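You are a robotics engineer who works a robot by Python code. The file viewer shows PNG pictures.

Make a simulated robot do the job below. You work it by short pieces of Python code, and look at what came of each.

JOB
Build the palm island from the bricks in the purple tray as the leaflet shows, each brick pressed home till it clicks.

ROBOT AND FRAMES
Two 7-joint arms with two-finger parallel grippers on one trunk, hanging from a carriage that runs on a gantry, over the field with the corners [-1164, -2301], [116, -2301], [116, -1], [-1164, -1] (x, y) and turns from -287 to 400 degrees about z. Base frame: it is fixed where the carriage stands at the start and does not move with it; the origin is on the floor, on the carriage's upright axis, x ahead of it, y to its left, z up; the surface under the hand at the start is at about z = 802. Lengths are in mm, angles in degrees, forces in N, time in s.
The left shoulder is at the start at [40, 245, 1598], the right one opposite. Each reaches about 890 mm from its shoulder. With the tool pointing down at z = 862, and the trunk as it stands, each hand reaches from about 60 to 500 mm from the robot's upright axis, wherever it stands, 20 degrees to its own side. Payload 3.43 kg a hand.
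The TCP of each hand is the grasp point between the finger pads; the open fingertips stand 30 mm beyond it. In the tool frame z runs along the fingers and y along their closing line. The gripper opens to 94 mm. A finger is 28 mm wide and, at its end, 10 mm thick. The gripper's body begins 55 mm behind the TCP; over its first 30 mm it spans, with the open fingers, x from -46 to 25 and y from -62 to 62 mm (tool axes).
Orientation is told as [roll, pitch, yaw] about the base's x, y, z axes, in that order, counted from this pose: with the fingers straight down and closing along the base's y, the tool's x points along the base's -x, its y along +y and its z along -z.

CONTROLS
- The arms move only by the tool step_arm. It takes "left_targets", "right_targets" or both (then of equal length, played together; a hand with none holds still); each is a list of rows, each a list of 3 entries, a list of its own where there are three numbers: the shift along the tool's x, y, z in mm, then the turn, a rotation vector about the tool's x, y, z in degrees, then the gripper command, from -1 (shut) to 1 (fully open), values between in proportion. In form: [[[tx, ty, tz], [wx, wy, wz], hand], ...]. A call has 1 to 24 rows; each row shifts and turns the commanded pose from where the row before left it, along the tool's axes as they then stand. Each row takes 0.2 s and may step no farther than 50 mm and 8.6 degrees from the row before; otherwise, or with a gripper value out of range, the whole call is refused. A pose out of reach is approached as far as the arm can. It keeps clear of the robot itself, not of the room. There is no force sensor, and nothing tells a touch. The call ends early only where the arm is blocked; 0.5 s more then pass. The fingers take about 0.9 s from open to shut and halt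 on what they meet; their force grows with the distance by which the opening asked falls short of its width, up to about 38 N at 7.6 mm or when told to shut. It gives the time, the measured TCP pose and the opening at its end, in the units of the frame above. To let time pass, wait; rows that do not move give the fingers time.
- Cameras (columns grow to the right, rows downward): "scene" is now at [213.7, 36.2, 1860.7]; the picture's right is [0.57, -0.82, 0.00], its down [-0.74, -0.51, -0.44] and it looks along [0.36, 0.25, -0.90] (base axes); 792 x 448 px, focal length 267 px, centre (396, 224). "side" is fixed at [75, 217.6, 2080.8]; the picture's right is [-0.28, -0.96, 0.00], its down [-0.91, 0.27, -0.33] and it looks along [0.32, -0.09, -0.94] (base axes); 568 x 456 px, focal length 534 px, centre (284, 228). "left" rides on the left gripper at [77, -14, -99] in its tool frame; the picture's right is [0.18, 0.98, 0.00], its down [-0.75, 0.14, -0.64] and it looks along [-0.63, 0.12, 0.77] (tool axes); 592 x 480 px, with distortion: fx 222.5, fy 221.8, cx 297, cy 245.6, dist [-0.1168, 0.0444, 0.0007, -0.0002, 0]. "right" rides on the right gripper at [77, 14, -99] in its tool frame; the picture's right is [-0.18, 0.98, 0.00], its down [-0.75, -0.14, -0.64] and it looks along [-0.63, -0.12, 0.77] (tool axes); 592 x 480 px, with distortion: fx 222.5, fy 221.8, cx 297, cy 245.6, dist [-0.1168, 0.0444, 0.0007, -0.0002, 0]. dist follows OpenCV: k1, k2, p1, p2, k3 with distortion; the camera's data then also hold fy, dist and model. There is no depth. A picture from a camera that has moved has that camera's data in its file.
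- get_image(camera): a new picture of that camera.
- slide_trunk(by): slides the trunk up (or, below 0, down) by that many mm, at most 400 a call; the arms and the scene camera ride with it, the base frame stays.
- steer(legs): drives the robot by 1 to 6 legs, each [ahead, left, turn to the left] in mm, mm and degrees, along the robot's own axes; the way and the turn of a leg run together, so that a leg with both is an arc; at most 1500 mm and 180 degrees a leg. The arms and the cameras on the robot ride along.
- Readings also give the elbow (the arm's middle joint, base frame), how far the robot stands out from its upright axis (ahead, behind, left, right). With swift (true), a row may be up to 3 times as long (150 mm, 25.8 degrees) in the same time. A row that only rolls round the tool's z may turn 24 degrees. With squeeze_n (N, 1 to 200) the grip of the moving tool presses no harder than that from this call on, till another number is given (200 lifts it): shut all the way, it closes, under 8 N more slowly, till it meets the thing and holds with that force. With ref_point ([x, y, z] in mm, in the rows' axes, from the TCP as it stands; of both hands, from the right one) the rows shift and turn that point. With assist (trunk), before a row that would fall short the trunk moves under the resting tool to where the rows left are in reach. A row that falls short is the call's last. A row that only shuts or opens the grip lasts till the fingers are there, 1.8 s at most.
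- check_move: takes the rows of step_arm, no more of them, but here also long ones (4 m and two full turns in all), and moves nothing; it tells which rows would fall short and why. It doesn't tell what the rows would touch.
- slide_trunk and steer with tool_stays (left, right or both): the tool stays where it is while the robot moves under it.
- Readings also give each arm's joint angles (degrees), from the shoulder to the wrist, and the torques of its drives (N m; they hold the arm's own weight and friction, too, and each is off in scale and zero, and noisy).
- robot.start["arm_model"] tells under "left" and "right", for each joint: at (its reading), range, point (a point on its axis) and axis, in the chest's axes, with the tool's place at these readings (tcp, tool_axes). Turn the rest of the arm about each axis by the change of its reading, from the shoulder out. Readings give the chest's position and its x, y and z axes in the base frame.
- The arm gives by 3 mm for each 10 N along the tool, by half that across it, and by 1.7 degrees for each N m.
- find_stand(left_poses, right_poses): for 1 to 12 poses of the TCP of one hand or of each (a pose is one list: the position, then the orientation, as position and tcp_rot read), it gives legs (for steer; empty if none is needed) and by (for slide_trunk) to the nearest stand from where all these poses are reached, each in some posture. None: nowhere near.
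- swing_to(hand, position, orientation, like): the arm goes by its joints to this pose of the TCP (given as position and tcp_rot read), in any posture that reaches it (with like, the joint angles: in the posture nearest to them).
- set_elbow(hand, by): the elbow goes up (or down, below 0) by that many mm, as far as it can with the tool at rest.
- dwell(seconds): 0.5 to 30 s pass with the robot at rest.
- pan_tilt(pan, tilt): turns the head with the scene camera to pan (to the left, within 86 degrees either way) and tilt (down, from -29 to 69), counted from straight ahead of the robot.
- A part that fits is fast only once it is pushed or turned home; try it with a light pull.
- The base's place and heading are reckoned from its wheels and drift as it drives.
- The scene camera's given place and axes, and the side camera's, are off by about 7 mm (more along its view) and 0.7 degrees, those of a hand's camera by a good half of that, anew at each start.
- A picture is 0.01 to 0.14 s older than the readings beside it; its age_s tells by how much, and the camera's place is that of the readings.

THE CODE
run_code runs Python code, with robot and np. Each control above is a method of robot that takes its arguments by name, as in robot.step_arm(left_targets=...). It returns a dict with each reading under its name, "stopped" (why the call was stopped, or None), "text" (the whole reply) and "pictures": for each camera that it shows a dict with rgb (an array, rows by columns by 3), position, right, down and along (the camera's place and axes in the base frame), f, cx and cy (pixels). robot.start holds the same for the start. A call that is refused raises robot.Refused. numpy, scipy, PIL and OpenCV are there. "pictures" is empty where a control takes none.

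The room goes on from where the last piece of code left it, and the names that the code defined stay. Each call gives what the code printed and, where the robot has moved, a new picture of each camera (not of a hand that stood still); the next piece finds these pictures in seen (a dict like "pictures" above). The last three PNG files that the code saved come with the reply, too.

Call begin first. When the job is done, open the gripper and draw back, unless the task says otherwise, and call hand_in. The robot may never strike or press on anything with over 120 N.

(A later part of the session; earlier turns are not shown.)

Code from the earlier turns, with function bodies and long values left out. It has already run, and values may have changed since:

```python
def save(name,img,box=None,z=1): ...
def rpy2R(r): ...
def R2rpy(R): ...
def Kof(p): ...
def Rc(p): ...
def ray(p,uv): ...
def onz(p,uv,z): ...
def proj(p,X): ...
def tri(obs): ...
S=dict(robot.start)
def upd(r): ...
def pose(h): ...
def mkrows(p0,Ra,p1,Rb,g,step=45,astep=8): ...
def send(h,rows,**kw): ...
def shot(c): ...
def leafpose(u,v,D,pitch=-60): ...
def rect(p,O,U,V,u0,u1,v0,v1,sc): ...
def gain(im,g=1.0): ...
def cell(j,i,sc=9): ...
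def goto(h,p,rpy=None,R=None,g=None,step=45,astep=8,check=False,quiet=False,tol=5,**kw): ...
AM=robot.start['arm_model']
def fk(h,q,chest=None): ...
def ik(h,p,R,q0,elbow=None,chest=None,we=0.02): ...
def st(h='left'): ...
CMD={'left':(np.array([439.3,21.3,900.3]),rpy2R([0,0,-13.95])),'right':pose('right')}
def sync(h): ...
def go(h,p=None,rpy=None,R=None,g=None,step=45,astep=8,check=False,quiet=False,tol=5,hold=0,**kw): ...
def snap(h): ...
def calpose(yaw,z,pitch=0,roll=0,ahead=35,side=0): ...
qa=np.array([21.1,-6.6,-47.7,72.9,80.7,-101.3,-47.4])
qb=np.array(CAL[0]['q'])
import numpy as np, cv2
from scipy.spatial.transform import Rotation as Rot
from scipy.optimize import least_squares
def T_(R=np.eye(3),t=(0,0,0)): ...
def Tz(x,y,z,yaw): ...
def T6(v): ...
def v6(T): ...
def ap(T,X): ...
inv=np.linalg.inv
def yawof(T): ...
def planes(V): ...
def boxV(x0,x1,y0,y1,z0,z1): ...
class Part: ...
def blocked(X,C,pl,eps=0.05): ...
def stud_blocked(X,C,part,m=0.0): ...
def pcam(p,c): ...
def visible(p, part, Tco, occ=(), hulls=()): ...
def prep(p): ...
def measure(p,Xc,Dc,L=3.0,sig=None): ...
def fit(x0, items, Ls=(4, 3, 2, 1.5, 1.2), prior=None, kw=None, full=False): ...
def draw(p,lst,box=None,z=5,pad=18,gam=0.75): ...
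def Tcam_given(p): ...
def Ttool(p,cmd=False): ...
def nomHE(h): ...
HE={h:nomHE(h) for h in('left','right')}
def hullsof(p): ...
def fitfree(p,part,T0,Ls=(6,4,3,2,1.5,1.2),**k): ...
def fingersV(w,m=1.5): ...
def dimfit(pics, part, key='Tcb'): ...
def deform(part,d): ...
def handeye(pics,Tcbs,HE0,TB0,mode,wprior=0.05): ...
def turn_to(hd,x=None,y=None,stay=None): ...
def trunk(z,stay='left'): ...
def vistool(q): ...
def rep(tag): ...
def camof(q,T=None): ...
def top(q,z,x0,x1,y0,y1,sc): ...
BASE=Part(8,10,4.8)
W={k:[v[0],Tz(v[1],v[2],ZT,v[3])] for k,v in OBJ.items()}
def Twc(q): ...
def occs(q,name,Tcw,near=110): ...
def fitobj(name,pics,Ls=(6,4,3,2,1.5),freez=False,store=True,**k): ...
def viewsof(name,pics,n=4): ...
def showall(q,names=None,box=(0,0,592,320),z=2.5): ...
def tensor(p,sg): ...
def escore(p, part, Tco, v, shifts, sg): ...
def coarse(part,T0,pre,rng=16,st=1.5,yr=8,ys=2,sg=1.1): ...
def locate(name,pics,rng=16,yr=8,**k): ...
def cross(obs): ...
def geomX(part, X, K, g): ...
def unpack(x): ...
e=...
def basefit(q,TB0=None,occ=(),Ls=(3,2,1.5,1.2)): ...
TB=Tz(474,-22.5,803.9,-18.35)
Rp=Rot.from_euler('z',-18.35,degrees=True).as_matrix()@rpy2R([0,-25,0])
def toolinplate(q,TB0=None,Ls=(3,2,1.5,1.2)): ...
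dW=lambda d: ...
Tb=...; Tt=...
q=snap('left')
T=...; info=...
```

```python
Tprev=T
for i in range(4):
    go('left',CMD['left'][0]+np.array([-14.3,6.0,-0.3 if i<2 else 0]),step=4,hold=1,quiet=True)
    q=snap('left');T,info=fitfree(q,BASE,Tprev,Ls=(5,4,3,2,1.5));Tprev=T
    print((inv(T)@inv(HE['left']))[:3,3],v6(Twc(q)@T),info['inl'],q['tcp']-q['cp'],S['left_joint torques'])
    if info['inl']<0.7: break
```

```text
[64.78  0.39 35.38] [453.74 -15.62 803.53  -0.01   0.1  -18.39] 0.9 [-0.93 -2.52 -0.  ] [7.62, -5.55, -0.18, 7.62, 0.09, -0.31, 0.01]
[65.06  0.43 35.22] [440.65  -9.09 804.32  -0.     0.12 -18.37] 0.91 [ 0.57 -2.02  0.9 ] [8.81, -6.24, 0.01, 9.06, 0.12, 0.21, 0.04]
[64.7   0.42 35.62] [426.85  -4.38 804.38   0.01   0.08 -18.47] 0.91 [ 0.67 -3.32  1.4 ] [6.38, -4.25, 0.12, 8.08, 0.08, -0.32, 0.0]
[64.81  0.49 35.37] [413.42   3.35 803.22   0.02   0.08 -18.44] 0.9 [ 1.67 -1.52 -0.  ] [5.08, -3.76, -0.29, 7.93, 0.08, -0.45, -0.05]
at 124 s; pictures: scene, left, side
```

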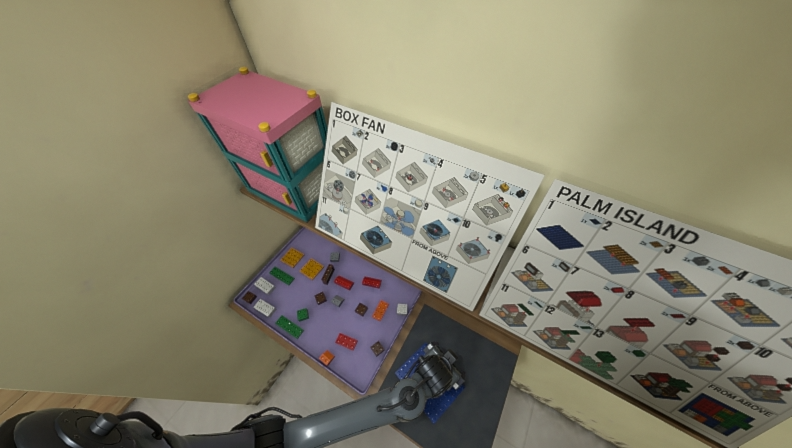

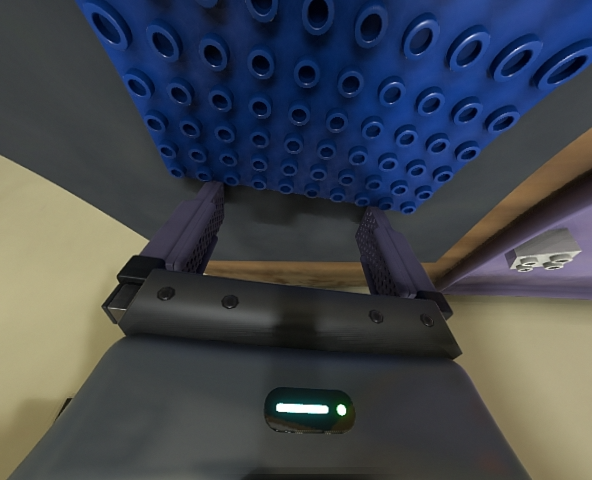

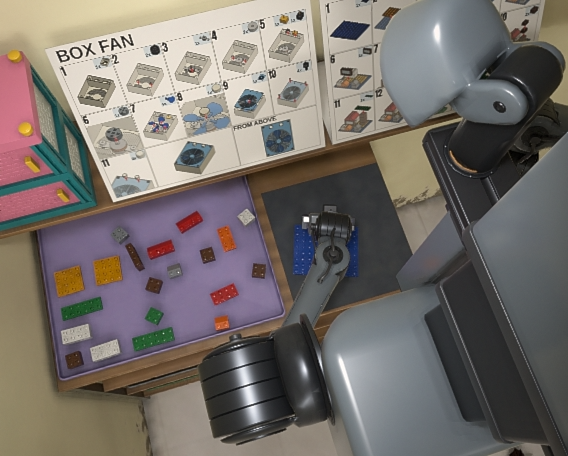

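```python
TB=Tz(413.2,3.8,803.9,-18.4)
go('left',CMD['left'][0]+dW([4,0,1]),hold=0)
go('left',CMD['left'][0]+[0,0,35])
go('left',[440,200,930],[0,-30,0])
SH=[]
for p,a in [([430,330,1000],[0,-80,0]),([430,480,1060],[0,-80,0]),([430,480,980],[0,-80,10])]:
    go('left',p,a,hold=1);SH.append(snap('left'));print(SH[-1]['q'],S['left_elbow'])
save('a.png',np.vstack([q['rgb'][:330] for q in SH]),None,1.6)
```

```text
left [477.1, -17.6, 838.9] [0.1, -25.0, -18.5] 94.0 err [-0.13 -1.16 -0.6 ]
left [477.7, -16.4, 875.3] [0.0, -25.0, -18.5] 94.0 err [0.47 0.04 0.8 ]
left [442.3, 198.5, 928.1] [0.0, -30.1, -0.5] 94.0 err [ 2.3 -1.5 -1.9]
left [431.8, 331.1, 1000.1] [-0.2, -80.3, 0.0] 94.0 err [1.8 1.1 0.1]
[-42.8, 24.1, -4.0, 114.9, 16.2, 6.2, 20.2] [-81.9, 381.6, 1182.0]
left [432.4, 479.6, 1059.8] [-0.3, -80.1, 0.3] 94.0 err [ 2.4 -0.4 -0.2]
[-52.7, 37.7, 18.0, 114.4, 9.7, 8.7, 41.7] [-81.1, 462.1, 1247.9]
left [431.7, 478.0, 980.3] [-0.3, -80.3, 10.1] 94.0 err [ 1.7 -2.   0.3]
[-41.7, 27.9, 7.9, 103.3, 16.2, 9.6, 33.5] [-66.2, 410.0, 1186.9]
at 131 s; pictures: scene, left, side, a.png
```

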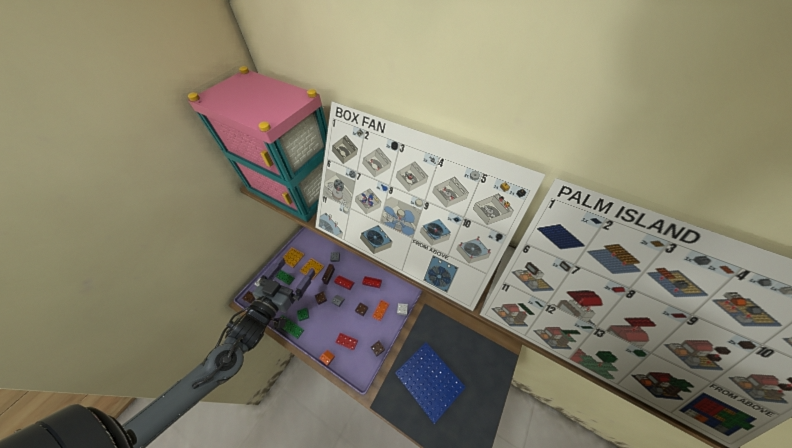

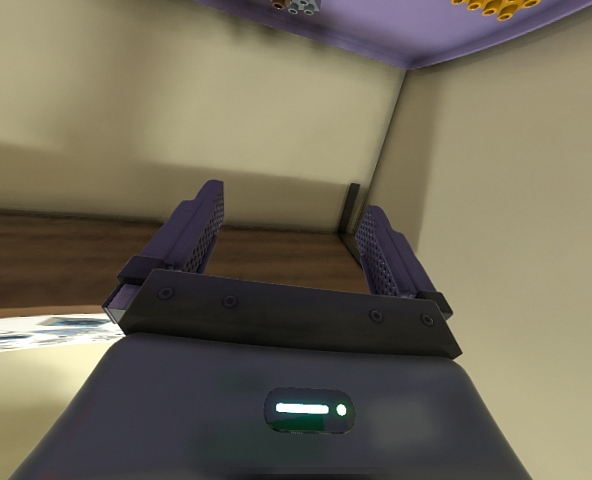

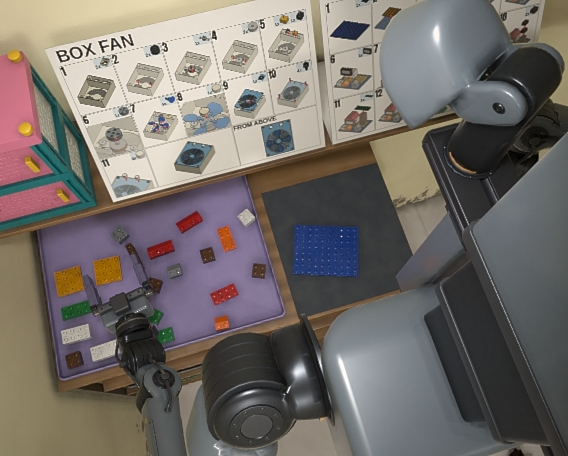

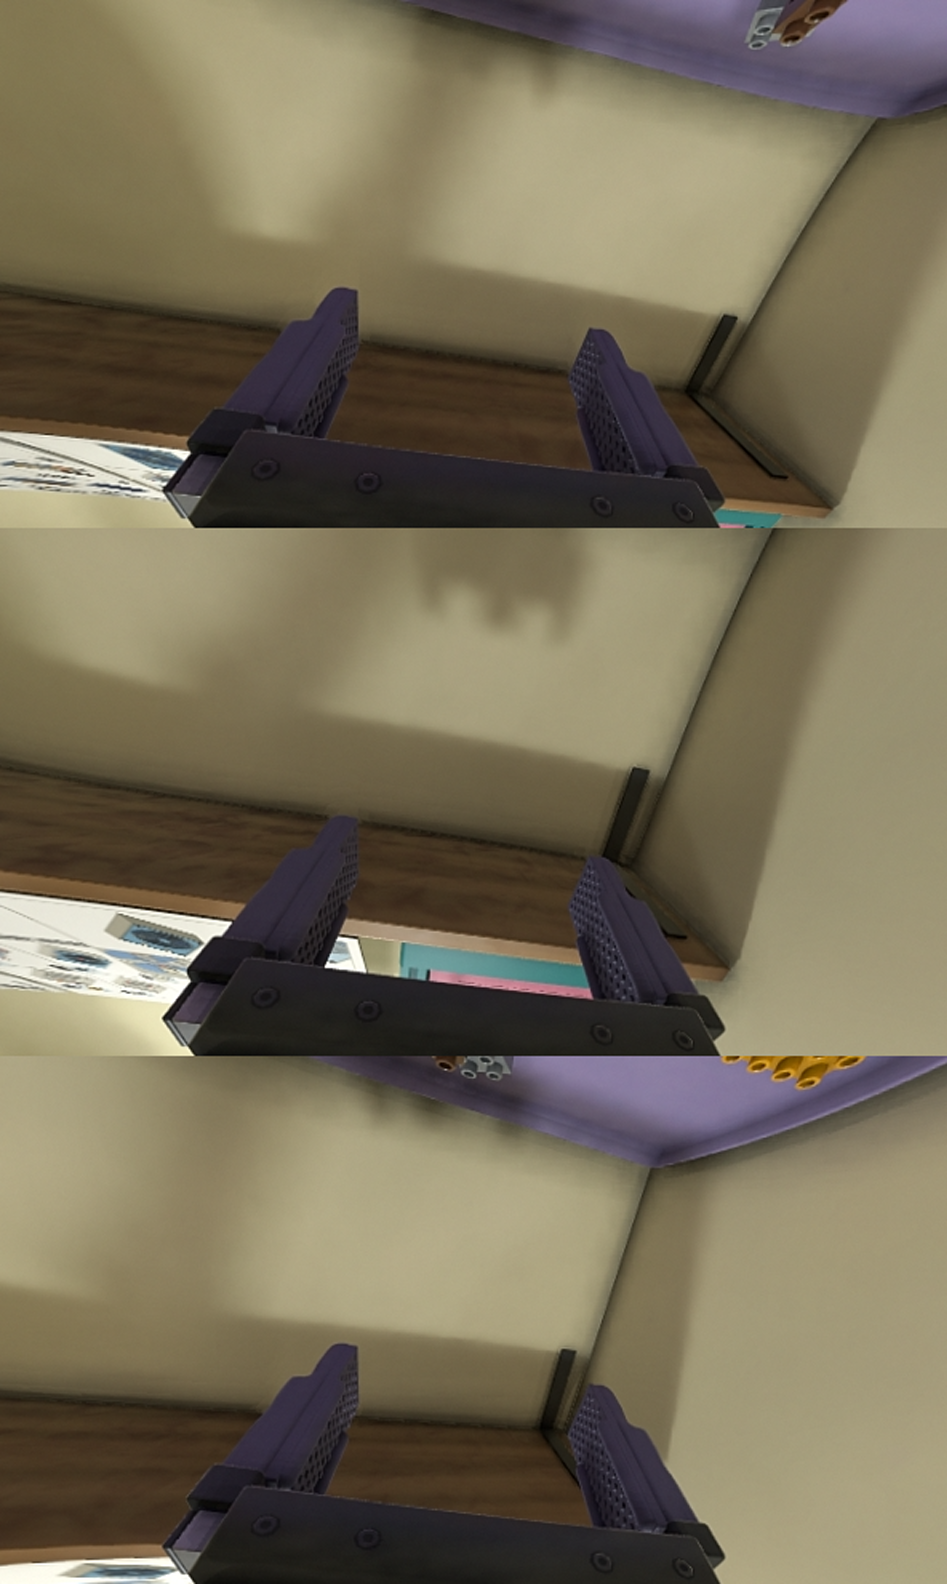

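```python
c=[camof(q) for q in SH]
u=lambda i,x,y:(c[i],(x/1.6-.2,(y-528*i)/1.6-.2))
print('front lower corner',tri([u(0,833,508),u(1,729,968)]))
print('bracket foot',tri([u(0,737,318),u(1,649,770),u(2,576,1351)]))
print('bracket tip',tri([u(0,788,477),u(1,686,937)]))
print('back corner',tri([u(0,714,398),u(1,632,868)]))
print(cross([u(0,800,230),u(1,715,650),u(2,625,1250)]))
```

```text
front lower corner (array([ 517.18,  692.84, 1122.89]), [array([-0.3,  0.3]), array([ 0.3, -0.4])])
bracket foot (array([ 715.87,  672.39, 1008.71]), [array([ 0. , -0.3]), array([-0.6, -0. ]), array([0.5, 0.3])])
bracket tip (array([ 550.41,  672.57, 1119.14]), [array([-0.3,  0.3]), array([ 0.3, -0.4])])
back corner (array([ 703.53,  690.95, 1117.  ]), [array([-0.1,  0.1]), array([ 0.1, -0.2])])
(array([726.84, 700.3 ]), array([0.03]))
at 131 s; pictures: none, as the robot has not moved
```

```python
def ikn(h,p,R,q):
    q=np.array(q,float)
    for _ in range(12):
        x,Rx,pts,axs=fk(h,q);e=np.r_[p-x,Rot.from_matrix(R@Rx.T).as_rotvec()*200]
        if np.linalg.norm(e)<0.3:break
        J=np.vstack([np.cross(axs,x-pts).T,axs.T*200]);dq=J.T@np.linalg.solve(J@J.T+25*np.eye(6),e)
        q+=np.degrees(dq)*min(1,0.3/max(np.abs(dq).max(),1e-9))
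    return q,np.linalg.norm(e)
_th=np.arange(16)/16*2*np.pi
TOOLPTS=np.vstack([np.c_[60*np.cos(_th),60*np.sin(_th),np.full(16,z)] for z in(-165,-195,-215)]+[np.c_[45*np.cos(_th),45*np.sin(_th),np.full(16,-230)],boxV(-46,25,-72,72,-120,-55),boxV(55,102,-40,12,-125,-85)])
def dshelf(X): 
    a=517-X[:,0];b=1119-X[:,2];return np.where((a>0)&(b>0),np.hypot(a,b),np.maximum(a,b))
def clear(h,p,R,q):
    _,_,pts,axs=fk(h,q);X=p+TOOLPTS@R.T
    F=np.array([pts[3]+(pts[4]-pts[3])*t for t in np.linspace(0,1,8)])
    return min(dshelf(X).min(),dshelf(F).min()-60),min((698-X[:,1]).min(),(698-F[:,1]).min()-48)
def pathclear(h,p1,R1):
    p0,Ra=CMD[h];q=S[h+'_joint angles'];rv=Rot.from_matrix(Ra.T@R1).as_rotvec();n=int(max(1,np.linalg.norm(p1-p0)/25,np.linalg.norm(rv)/0.15));out=[]
    for t in np.linspace(0,1,n+1)[1:]:
        p=p0+(p1-p0)*t;R=Ra@Rot.from_rotvec(rv*t).as_matrix();q,e=ikn(h,p,R,q);out.append(clear(h,p,R,q)+(e,))
    out=np.array(out);return out[:,0].min(),out[:,1].min(),out[:,2].max(),q
_go=go
def go(h,p=None,rpy=None,R=None,margin=8,**k):
    p1=CMD[h][0] if p is None else np.array(p,float);R1=R if R is not None else (CMD[h][1] if rpy is None else rpy2R(rpy))
    a,b,e,q=pathclear(h,p1,R1)
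    if min(a,b)<margin or e>3: raise RuntimeError(f'not moved: shelf {a:.0f} wall {b:.0f} ik {e:.1f} q {q}')
    return _go(h,p1,R=R1,**k)
def L(p=None,yaw=None,**k): return go('left',p,None if yaw is None else [0,0,yaw],**k)
def gw(w): return w/47.-1
KW=np.array([1,0.35,0.7,0.8,0.5])
go('left',[420,470,920],[0,-30,10])
L([420,480,885],40)
L([430,532,872],87.6,g=gw(78))
L([512,532,868],87.6,hold=1)
q=snap('left');print(q['q'],q['w'])
T,info=locate('y1',[q],rng=5,yr=2,freez=True);print(v6(T),info['inl'],v6(inv(Ttool(q))@T))
save('a.png',showall(q,['y1'],box=(180,100,420,290),z=5))
```

```text
left [422.1, 468.1, 919.7] [0.0, -30.1, 9.9] 94.0 err [ 2.1 -1.9 -0.3]
left [421.8, 477.7, 885.6] [0.3, -0.1, 39.9] 94.0 err [ 1.8 -2.3  0.6]
left [432.1, 530.7, 871.6] [0.0, 0.1, 87.4] 78.2 err [ 2.1 -1.3 -0.4]
Traceback (most recent call last):
  File "code39", line 35, in <module>
    L([512,532,868],87.6,hold=1)
    ~^^^^^^^^^^^^^^^^^^^^^^^^^^^
  File "code39", line 29, in L
    def L(p=None,yaw=None,**k): return go('left',p,None if yaw is None else [0,0,yaw],**k)
                                       ~~^^^^^^^^^^^^^^^^^^^^^^^^^^^^^^^^^^^^^^^^^^^^^^^^^
  File "code39", line 27, in go
    if min(a,b)<margin or e>3: raise RuntimeError(f'not moved: shelf {a:.0f} wall {b:.0f} ik {e:.1f} q {q}')
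                               ^^^^^^^^^^^^^^^^^^^^^^^^^^^^^^^^^^^^^^^^^^^^^^^^^^^^^^^^^^^^^^^^^^^^^^^^^^^^^
RuntimeError: not moved: shelf -24 wall 71 ik 0.0 q [ 22.59  41.57 -10.16  49.51 -70.09 -44.48 143.43]
at 136 s; pictures: scene, left, side
```

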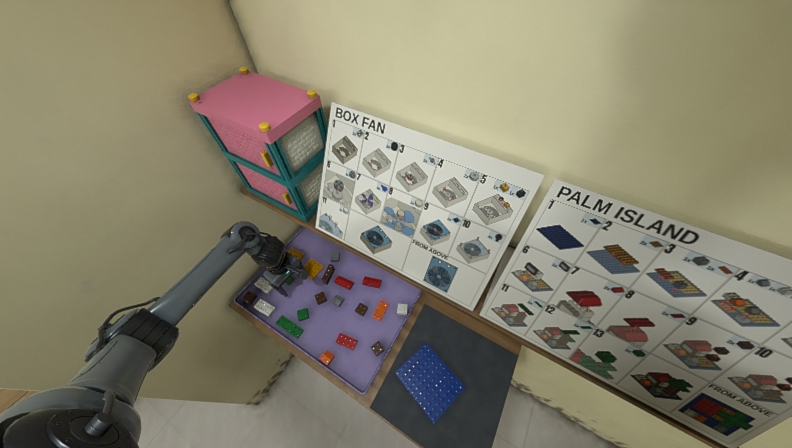

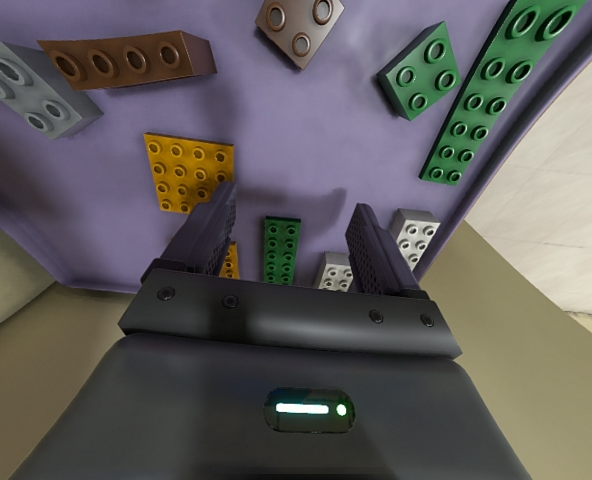

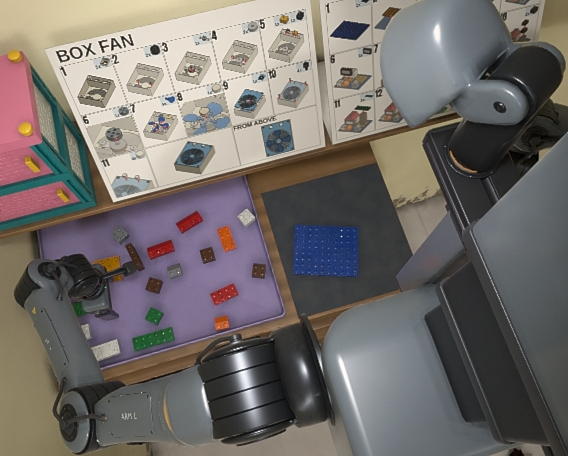

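```python
print(S['left_joint angles'],S['left_elbow'])
L([400,430,880],80)
print(S['left_joint angles'],S['left_elbow'])
r=upd(robot.set_elbow(hand='left',by=-150));print(r['text'])
```

```text
[2.7, 46.7, -1.5, 70.4, -74.3, -40.9, 153.6] [152.3, 491.7, 1195.7]
left [401.1, 430.2, 880.5] [0.1, -0.1, 79.9] 78.2 err [1.1 0.2 0.5]
[-5.1, 43.2, -3.1, 90.5, -80.0, -46.8, 165.2] [120.7, 476.9, 1179.0]
time: 137.6
left_position: [401.3, 430.6, 880.6]
left_tcp_rot: [0.1, 0.0, 79.9]
left_gripper_width: 78.2
left_joint angles: [-5.5, 39.2, 2.2, 89.8, -83.3, -50.5, 162.9]
left_joint torques: [8.32, 12.95, 5.86, 6.01, 0.1, -0.12, 0.03]
left_elbow: [112.8, 462.3, 1166.5]
left hand out of reach, approached as far as the arm can: row 1
right_position: [369.6, -299.8, 1035.3]
right_tcp_rot: [0.2, 0.3, 0.1]
right_gripper_width: 94.0
right_joint angles: [50.8, 67.4, -72.8, 129.7, -83.9, -23.1, 148.7]
right_joint torques: [10.72, 5.6, 7.85, 2.61, 0.04, -0.06, -0.14]
right_elbow: [237.1, -549.9, 1334.4]
trunk travel left (down, up): [-582.0, 199.0]
robot x, y, heading: [70.7, 2.1, 0.2]
stands out: [393.0, 94.0, 550.0, 620.0]
chest position: [67.9, -0.2, 1429.7]
chest axes: [[1.0, 0.0, 0.0001], [0.0, 1.0, 0.0002], [-0.0001, -0.0002, 1.0]]
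head pan, tilt: [29.9, 55.1]
at 138 s; pictures: scene, left, side
```

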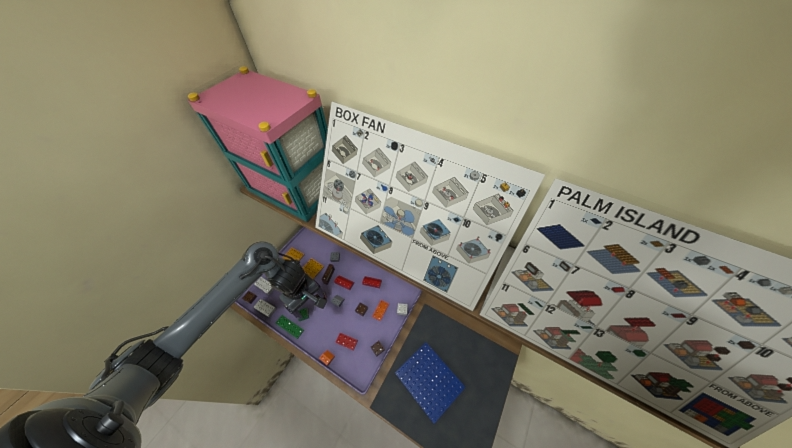

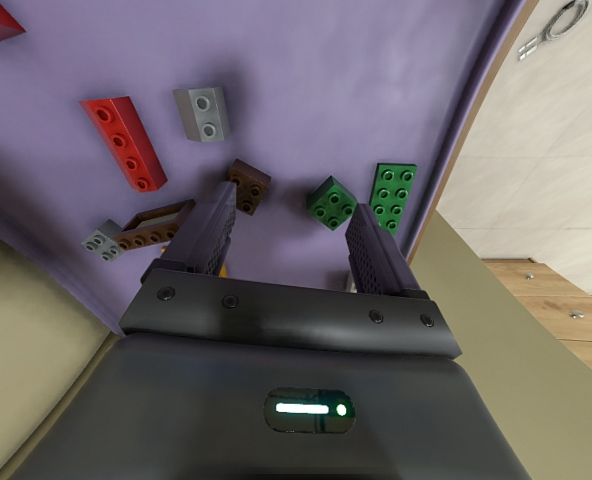

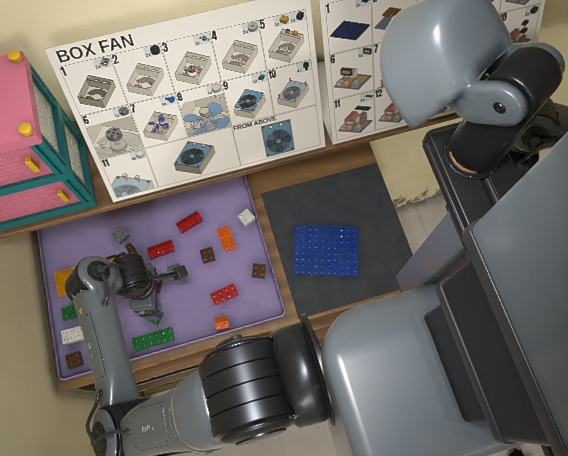

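```python
def ikflat(h,p,R,q5=0.):
    rg=np.array(AM[h]['range']);b=np.degrees(np.arctan2(p[1]-245,p[0]-108))
    def f(q):
        x,Rx,_,_=fk(h,q);return np.r_[x-p,Rot.from_matrix(Rx@R.T).as_rotvec()*300,(q[4]-q5)*0.2]
    q0=np.array([0,0,b,90,q5,-88,np.clip(R2rpy(R)[2]-b-q5,-170,170)])
    r=least_squares(f,q0,bounds=(rg[:,0]+.5,rg[:,1]-.5));return r.x,np.linalg.norm(r.fun[:6])
L([360,330,950],75)
qa=np.array(S['left_joint angles']);qb,e=ikflat('left',np.array([360,330,950.]),rpy2R([0,0,75]));print(qa,qb,e)
for t in np.linspace(0,1,7):
    qq=qa+(qb-qa)*t;x,R,pts,_=fk('left',qq);print(x,R2rpy(R),clear('left',x,R,qq))
```

```text
left [391.0, 403.1, 898.6] [-0.3, 0.1, 78.4] 78.2 err [ 31.   73.1 -51.4]
time: 138.3
left_position: [391.0, 403.1, 898.6]
left_tcp_rot: [-0.3, 0.1, 78.4]
left_gripper_width: 78.2
left_joint angles: [-6.5, 44.3, -4.3, 97.7, -83.8, -46.5, 172.3]
left_joint torques: [8.07, 12.59, 6.59, 5.79, 0.04, 0.0, -0.02]
left_elbow: [113.6, 477.8, 1182.5]
left hand out of reach, approached as far as the arm can: row 1 (row 1: joint 5, 7 at its end (1 is at the shoulder); short by 9.0 mm and 0.0 degrees)
right_position: [369.6, -299.9, 1035.2]
right_tcp_rot: [0.2, 0.3, 0.1]
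right_gripper_width: 94.0
right_joint angles: [50.7, 67.4, -72.9, 129.6, -83.8, -23.2, 148.6]
right_joint torques: [11.21, 6.11, 7.97, 3.02, -0.04, 0.03, -0.15]
right_elbow: [234.9, -546.0, 1334.8]
left joints allow a turn about the tool's z of: [360.0, 0.0]
trunk travel left (down, up): [-582.0, 199.0]
robot x, y, heading: [70.7, 2.1, 0.2]
stands out: [393.0, 94.0, 556.0, 620.0]
chest position: [68.9, 0.9, 1429.6]
chest axes: [[1.0, 0.0, 0.0001], [0.0, 1.0, 0.0], [-0.0001, 0.0, 1.0]]
head pan, tilt: [29.9, 55.1]
Traceback (most recent call last):
  File "code41", line 8, in <module>
    L([360,330,950],75)
    ~^^^^^^^^^^^^^^^^^^
  File "code39", line 29, in L
    def L(p=None,yaw=None,**k): return go('left',p,None if yaw is None else [0,0,yaw],**k)
                                       ~~^^^^^^^^^^^^^^^^^^^^^^^^^^^^^^^^^^^^^^^^^^^^^^^^^
  File "code39", line 28, in go
    return _go(h,p1,R=R1,**k)
  File "code18", line 18, in go
    print(r['text']); sync(h); raise RuntimeError('short of target')
                               ^^^^^^^^^^^^^^^^^^^^^^^^^^^^^^^^^^^^^
RuntimeError: short of target
at 138 s; pictures: scene, left, side
```

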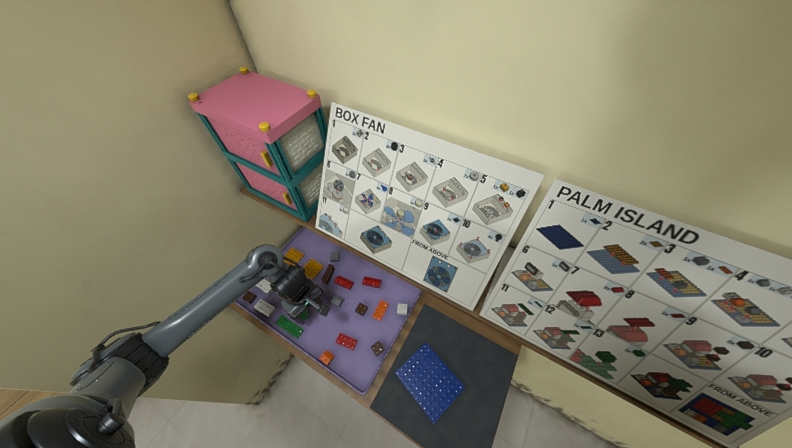

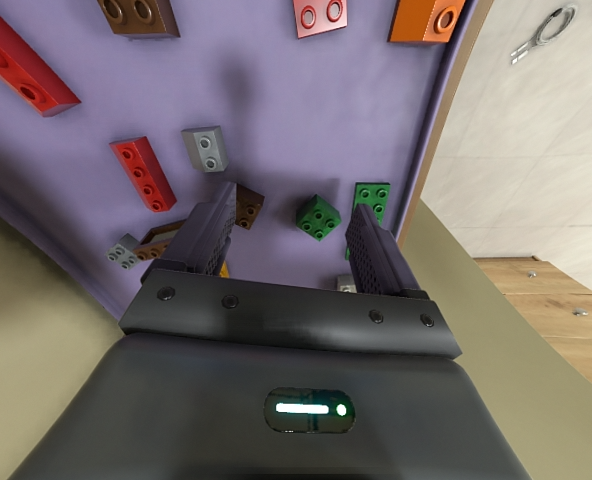

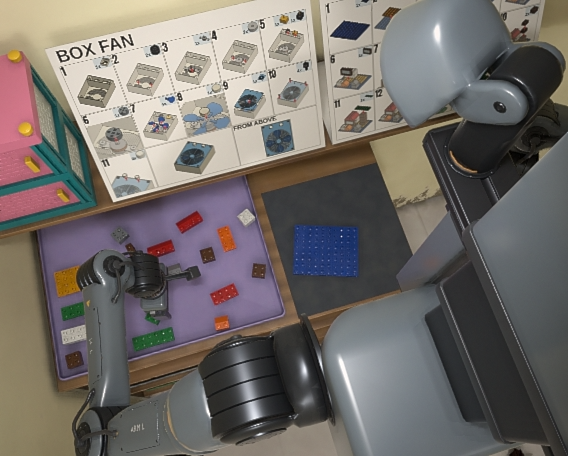

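```python
trunk(1490,stay=None)
qa=np.array(S['left_joint angles']);pg=np.array([380,380,950.]);qb,e=ikflat('left',pg,rpy2R([0,0,75]));print(qa,qb,e)
for t in np.linspace(0,1,7):
    qq=qa+(qb-qa)*t;x,R,pts,_=fk('left',qq);print(x,R2rpy(R),np.round(clear('left',x,R,qq)))
```

```text
trunk [68.3, -0.0, 1488.0] [390.5, 403.5, 956.5] [-6.3, 44.7, -4.7, 97.7, -83.7, -46.2, 172.5]
[ -6.3  44.7  -4.7  97.7 -83.7 -46.2 172.5] [-13.81  -6.71  25.41 108.22   0.   -92.9   48.77] 1.1718650690018285e-13
[390.64 404.61 956.84] [-0.33  0.01 78.3 ] [ 63. 167.]
[448.6  377.71 960.28] [-11.51  -3.88  73.43] [ 27. 204.]
[484.85 372.83 971.15] [-16.96  -9.66  72.66] [  6. 232.]
[494.08 382.66 978.45] [-16.76 -13.9   73.79] [ -2. 251.]
[475.87 394.98 976.28] [-12.13 -14.33  74.72] [  3. 248.]
[434.91 397.06 964.98] [-5.5  -9.7  74.92] [ 28. 245.]
[380. 380. 950.] [ 0.  0. 75.] [ 74. 255.]
at 140 s; pictures: scene, right, left, side
```

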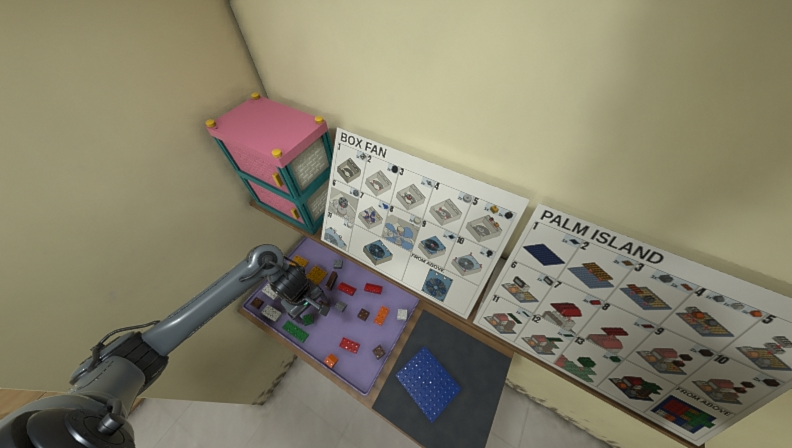

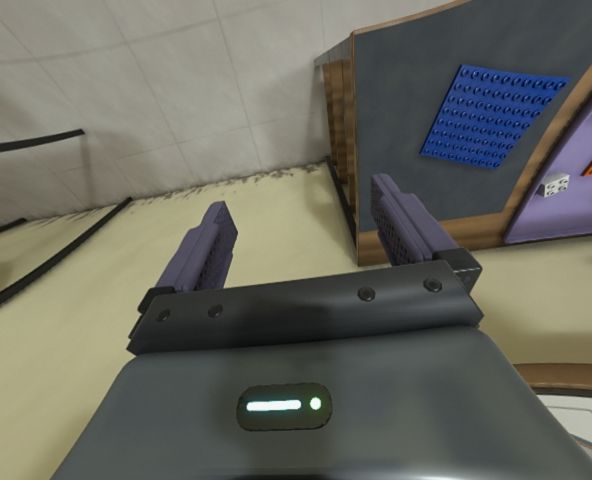

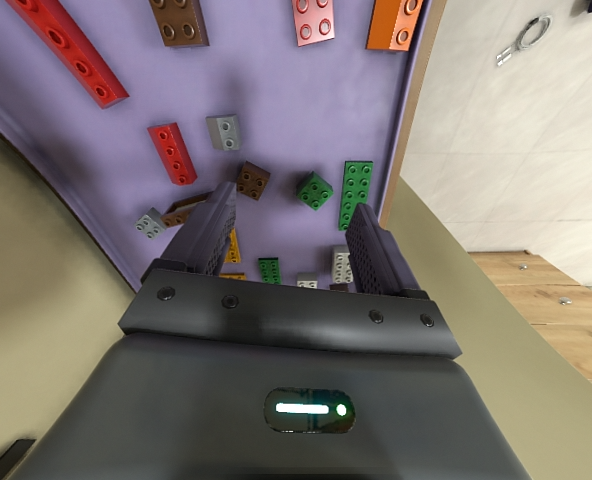

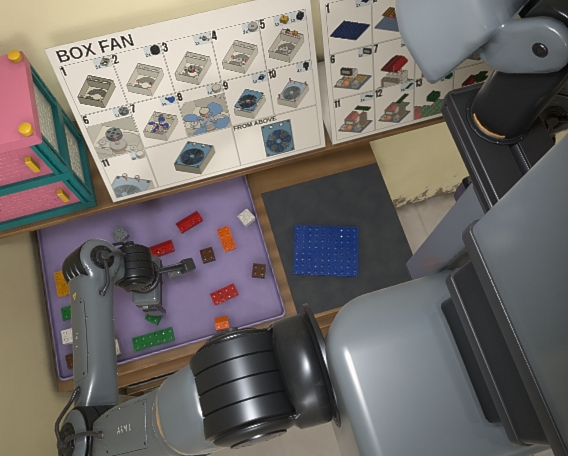

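```python
turn_to(0,x=0)
qa=np.array(S['left_joint angles']);pg=np.array([290,380,955.]);qb,e=ikflat('left',pg,rpy2R([0,0,75]));print(qa,qb,e)
cl=[]
for t in np.linspace(0,1,7):
    qq=qa+(qb-qa)*t;x,R,pts,_=fk('left',qq);cl.append(min(clear('left',x,R,qq)))
print(cl)
if min(cl)>50:
    r=upd(robot.swing_to(hand='left',position=list(map(float,pg)),orientation=[0,0,75],like=list(map(float,qb))));print(r['text']);sync('left')
    turn_to(0,x=70)
```

```text
stand [-2.2, -4.4, 0.2] [319.6, 404.7, 957.6] [-0.3, 0.2, 78.4]
[ -6.3  44.7  -4.7  97.7 -83.7 -46.1 172.6] [-16.38  -8.54  26.81 111.57   0.   -93.15  46.96] 1.874041933362331e-12
[np.float64(124.40609516821517), np.float64(88.11016036527664), np.float64(67.24226202843282), np.float64(63.35555600061855), np.float64(74.71293410011698), np.float64(103.9961317287555), np.float64(152.05302518438594)]
time: 143.9
left_position: [288.3, 379.9, 955.2]
left_tcp_rot: [-0.1, 0.0, 75.1]
left_gripper_width: 78.2
left_joint angles: [-16.2, -8.9, 27.6, 111.4, -2.1, -92.9, 48.4]
left_joint torques: [3.78, 3.43, -0.33, 9.57, 0.04, -0.18, 0.05]
left_elbow: [-28.4, 206.6, 1158.5]
right_position: [298.1, -298.8, 1095.2]
right_tcp_rot: [0.2, 0.3, 0.1]
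right_gripper_width: 94.0
right_joint angles: [50.6, 67.4, -72.7, 129.7, -83.9, -23.1, 148.7]
right_joint torques: [10.52, 6.04, 7.63, 3.02, -0.01, 0.02, -0.12]
right_elbow: [164.8, -546.4, 1393.0]
trunk travel left (down, up): [-642.0, 139.0]
robot x, y, heading: [-2.5, -4.4, 0.2]
stands out: [393.0, 98.0, 432.0, 620.0]
chest position: [-1.6, -0.1, 1487.6]
chest axes: [[1.0, 0.0, 0.0], [0.0, 1.0, 0.0001], [0.0, -0.0001, 1.0]]
head pan, tilt: [29.9, 55.1]
stand [70.6, 0.4, 0.1] [362.0, 379.9, 954.4] [-0.1, 0.0, 75.1]
at 145 s; pictures: scene, left, side
```

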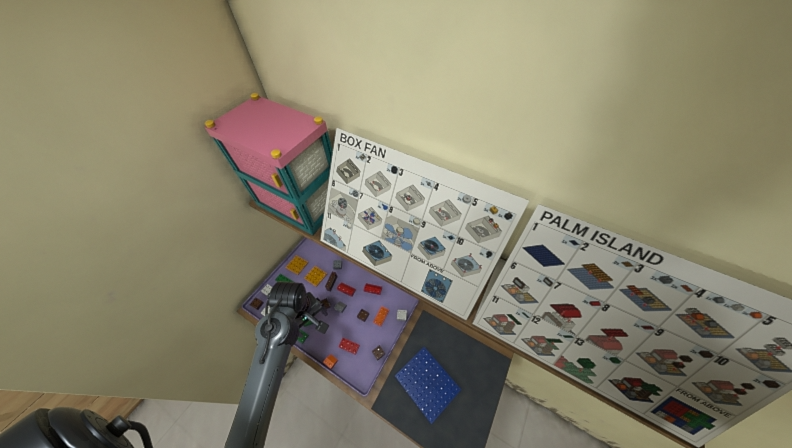

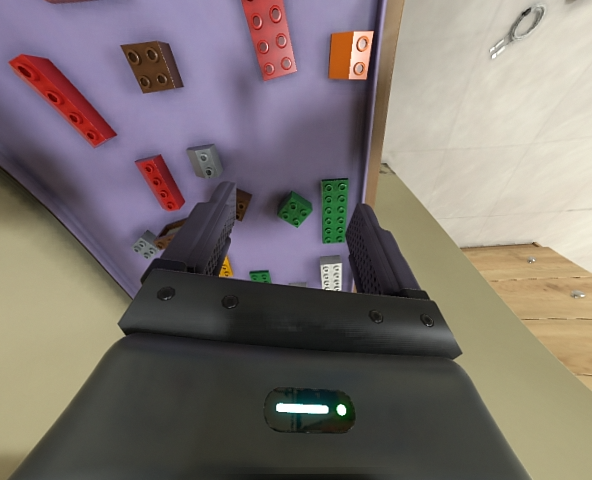

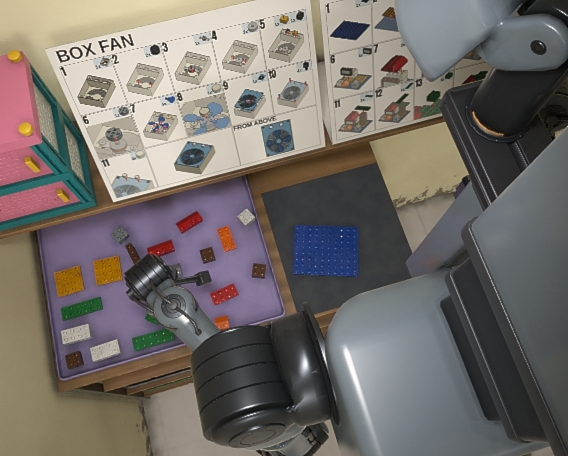

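```python
trunk(1430,stay=None)
L([430,532,874],87.6);print(S['left_joint angles'],pathclear('left',np.array([512,532,868.]),CMD['left'][1]))
L([512,532,868],87.6,hold=1)
q=snap('left');print(q['q'],q['w'])
T,info=locate('y1',[q],rng=5,yr=2,freez=True);print(v6(T),info['inl'],v6(inv(Ttool(q))@T))
save('a.png',showall(q,['y1'],box=(180,100,420,290),z=5))
```

```text
trunk [71.0, -1.5, 1429.6] [363.3, 380.3, 896.6] [-16.2, -8.8, 27.5, 111.5, -2.1, -93.0, 48.5]
left [430.4, 531.6, 873.5] [0.0, 0.1, 87.4] 78.2 err [ 0.4 -0.4 -0.5]
[4.9, 4.1, 41.8, 83.3, 1.2, -89.8, 44.4] (np.float64(19.0), np.float64(106.05263019406846), np.float64(0.009338650352845335), array([ 15.25,  10.23,  33.95,  67.18,   3.41, -85.46,  48.91]))
left [511.5, 530.9, 868.7] [-0.1, 0.0, 87.5] 78.2 err [-0.5 -1.1  0.7]
[15.1, 10.0, 34.0, 67.5, 4.0, -85.4, 48.2] 78.2
[514.02 532.05 804.06   0.     0.    -2.21] 0.96 [  -1.26   -2.35   64.65  126.91 -127.55    0.11]
at 149 s; pictures: scene, right, left, side, a.png
```

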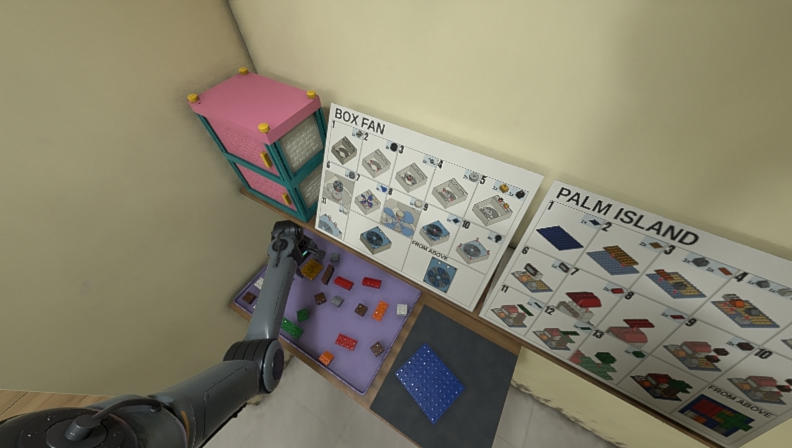

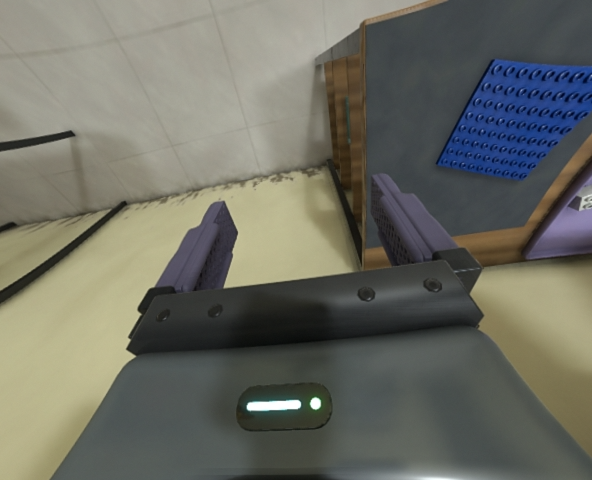

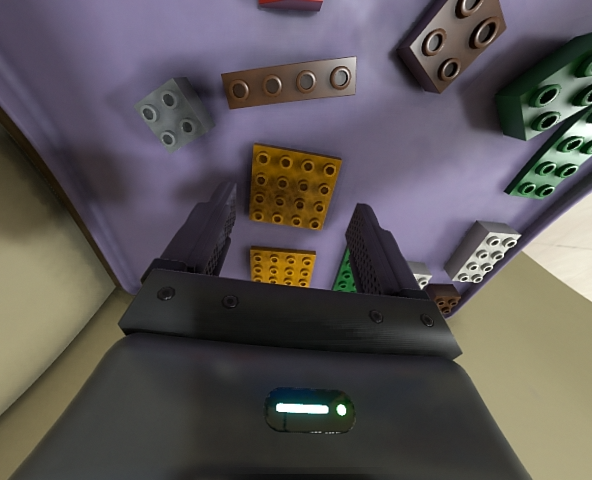

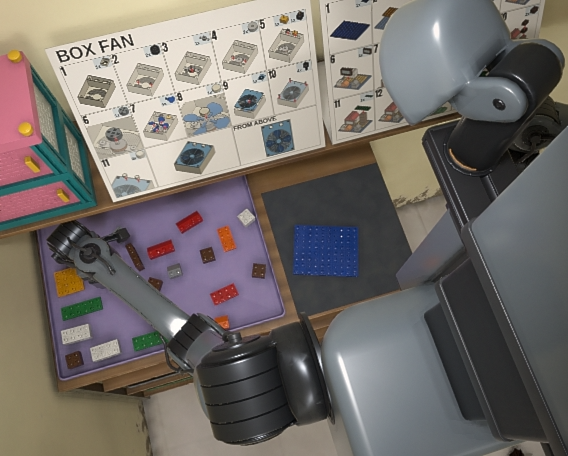

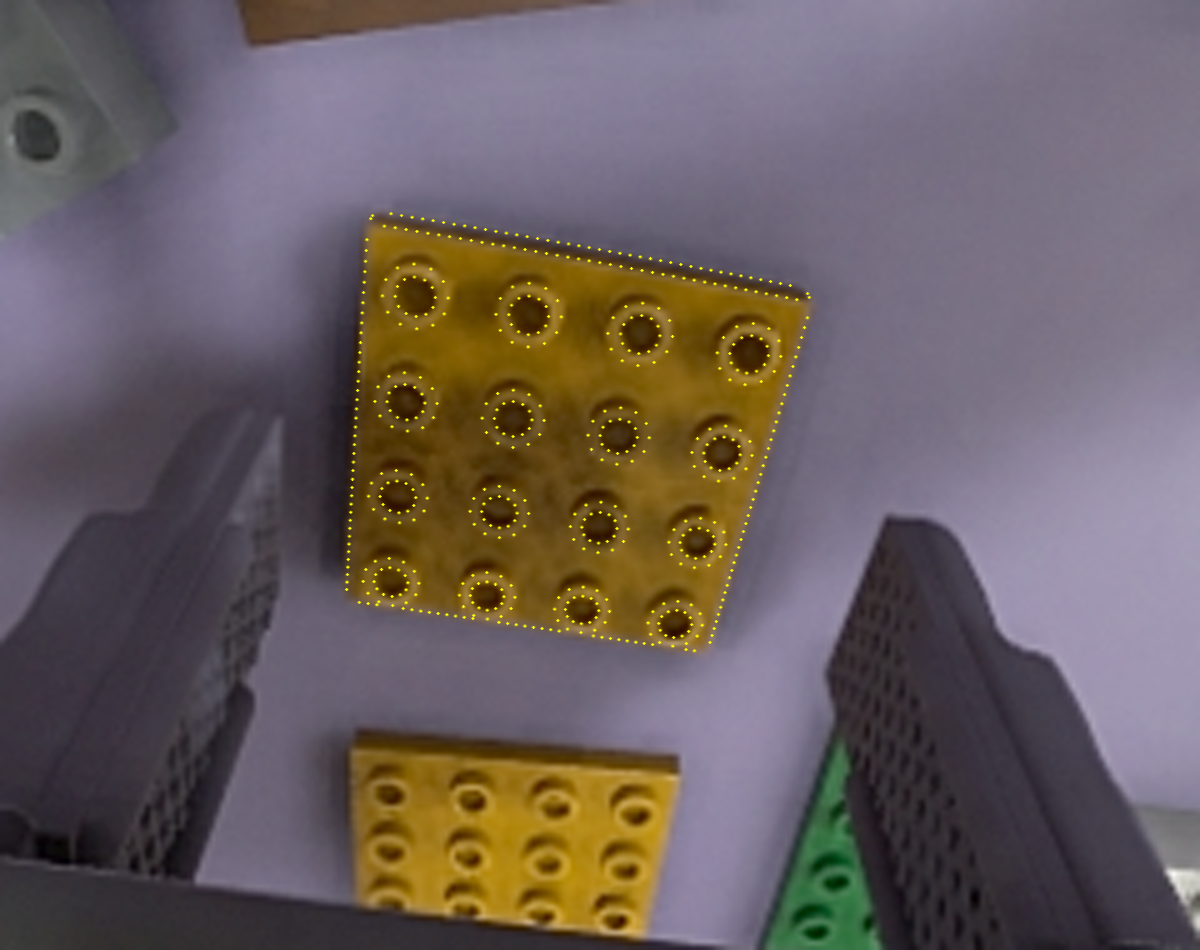

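```python
def wrap(a): return (a+180)%360-180
def tyaw(R): return R2rpy(R)[2]
def rel(q,T):
    # where the tool is in a level object's frame: position, yaw
    E=inv(T)@Ttool(q);return E[:3,3],tyaw(E[:3,:3])
def nudge(q,T,pos,yaw,**k):
    # bring the TCP to pos (object frame) and yaw (relative), on the strength of picture q
    d=ap(T,pos)-q['tcp'];dy=wrap(yawof(T)+yaw-tyaw(q['R']))
    return go('left',q['cp']+d,R=Rot.from_euler('z',dy,degrees=True).as_matrix()@q['cR'],**k)
def look(name,**k):
    q=snap('left');T,info=fitobj(name,[q],Ls=(3,2,1.5,1.2),freez=True);p,y=rel(q,T)
    print(name,'tool in part',p,round(y,2),'inl',info['inl'],info['n'],'z',round(T[2,3],1));return q,T
def zpad(z): return 30+z
nudge(q,T,[0,0,zpad(12)],90,hold=1,quiet=True,step=20);q,T=look('y1')
nudge(q,T,[0,0,zpad(3)],90,hold=2,quiet=True);q,T=look('y1')
L(g=-1,hold=0);q,T=look('y1');print(q['w'])
save('a.png',showall(q,['y1'],box=(200,130,400,290),z=6))
```

```text
y1 tool in part [-1.33  2.42 38.49] 90.21 inl 0.69 291 z 807.4
y1 tool in part [ 0.64 -0.18 36.08] 90.31 inl 0.75 298 z 804.2
left [514.3, 530.6, 840.7] [-0.1, 0.0, 88.0] 56.3 err [-1.45 -0.07  0.84]
y1 tool in part [ 0.29 -2.52 36.95] 89.4 inl 0.95 315 z 803.7
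56.3
at 152 s; pictures: scene, left, side, a.png
```

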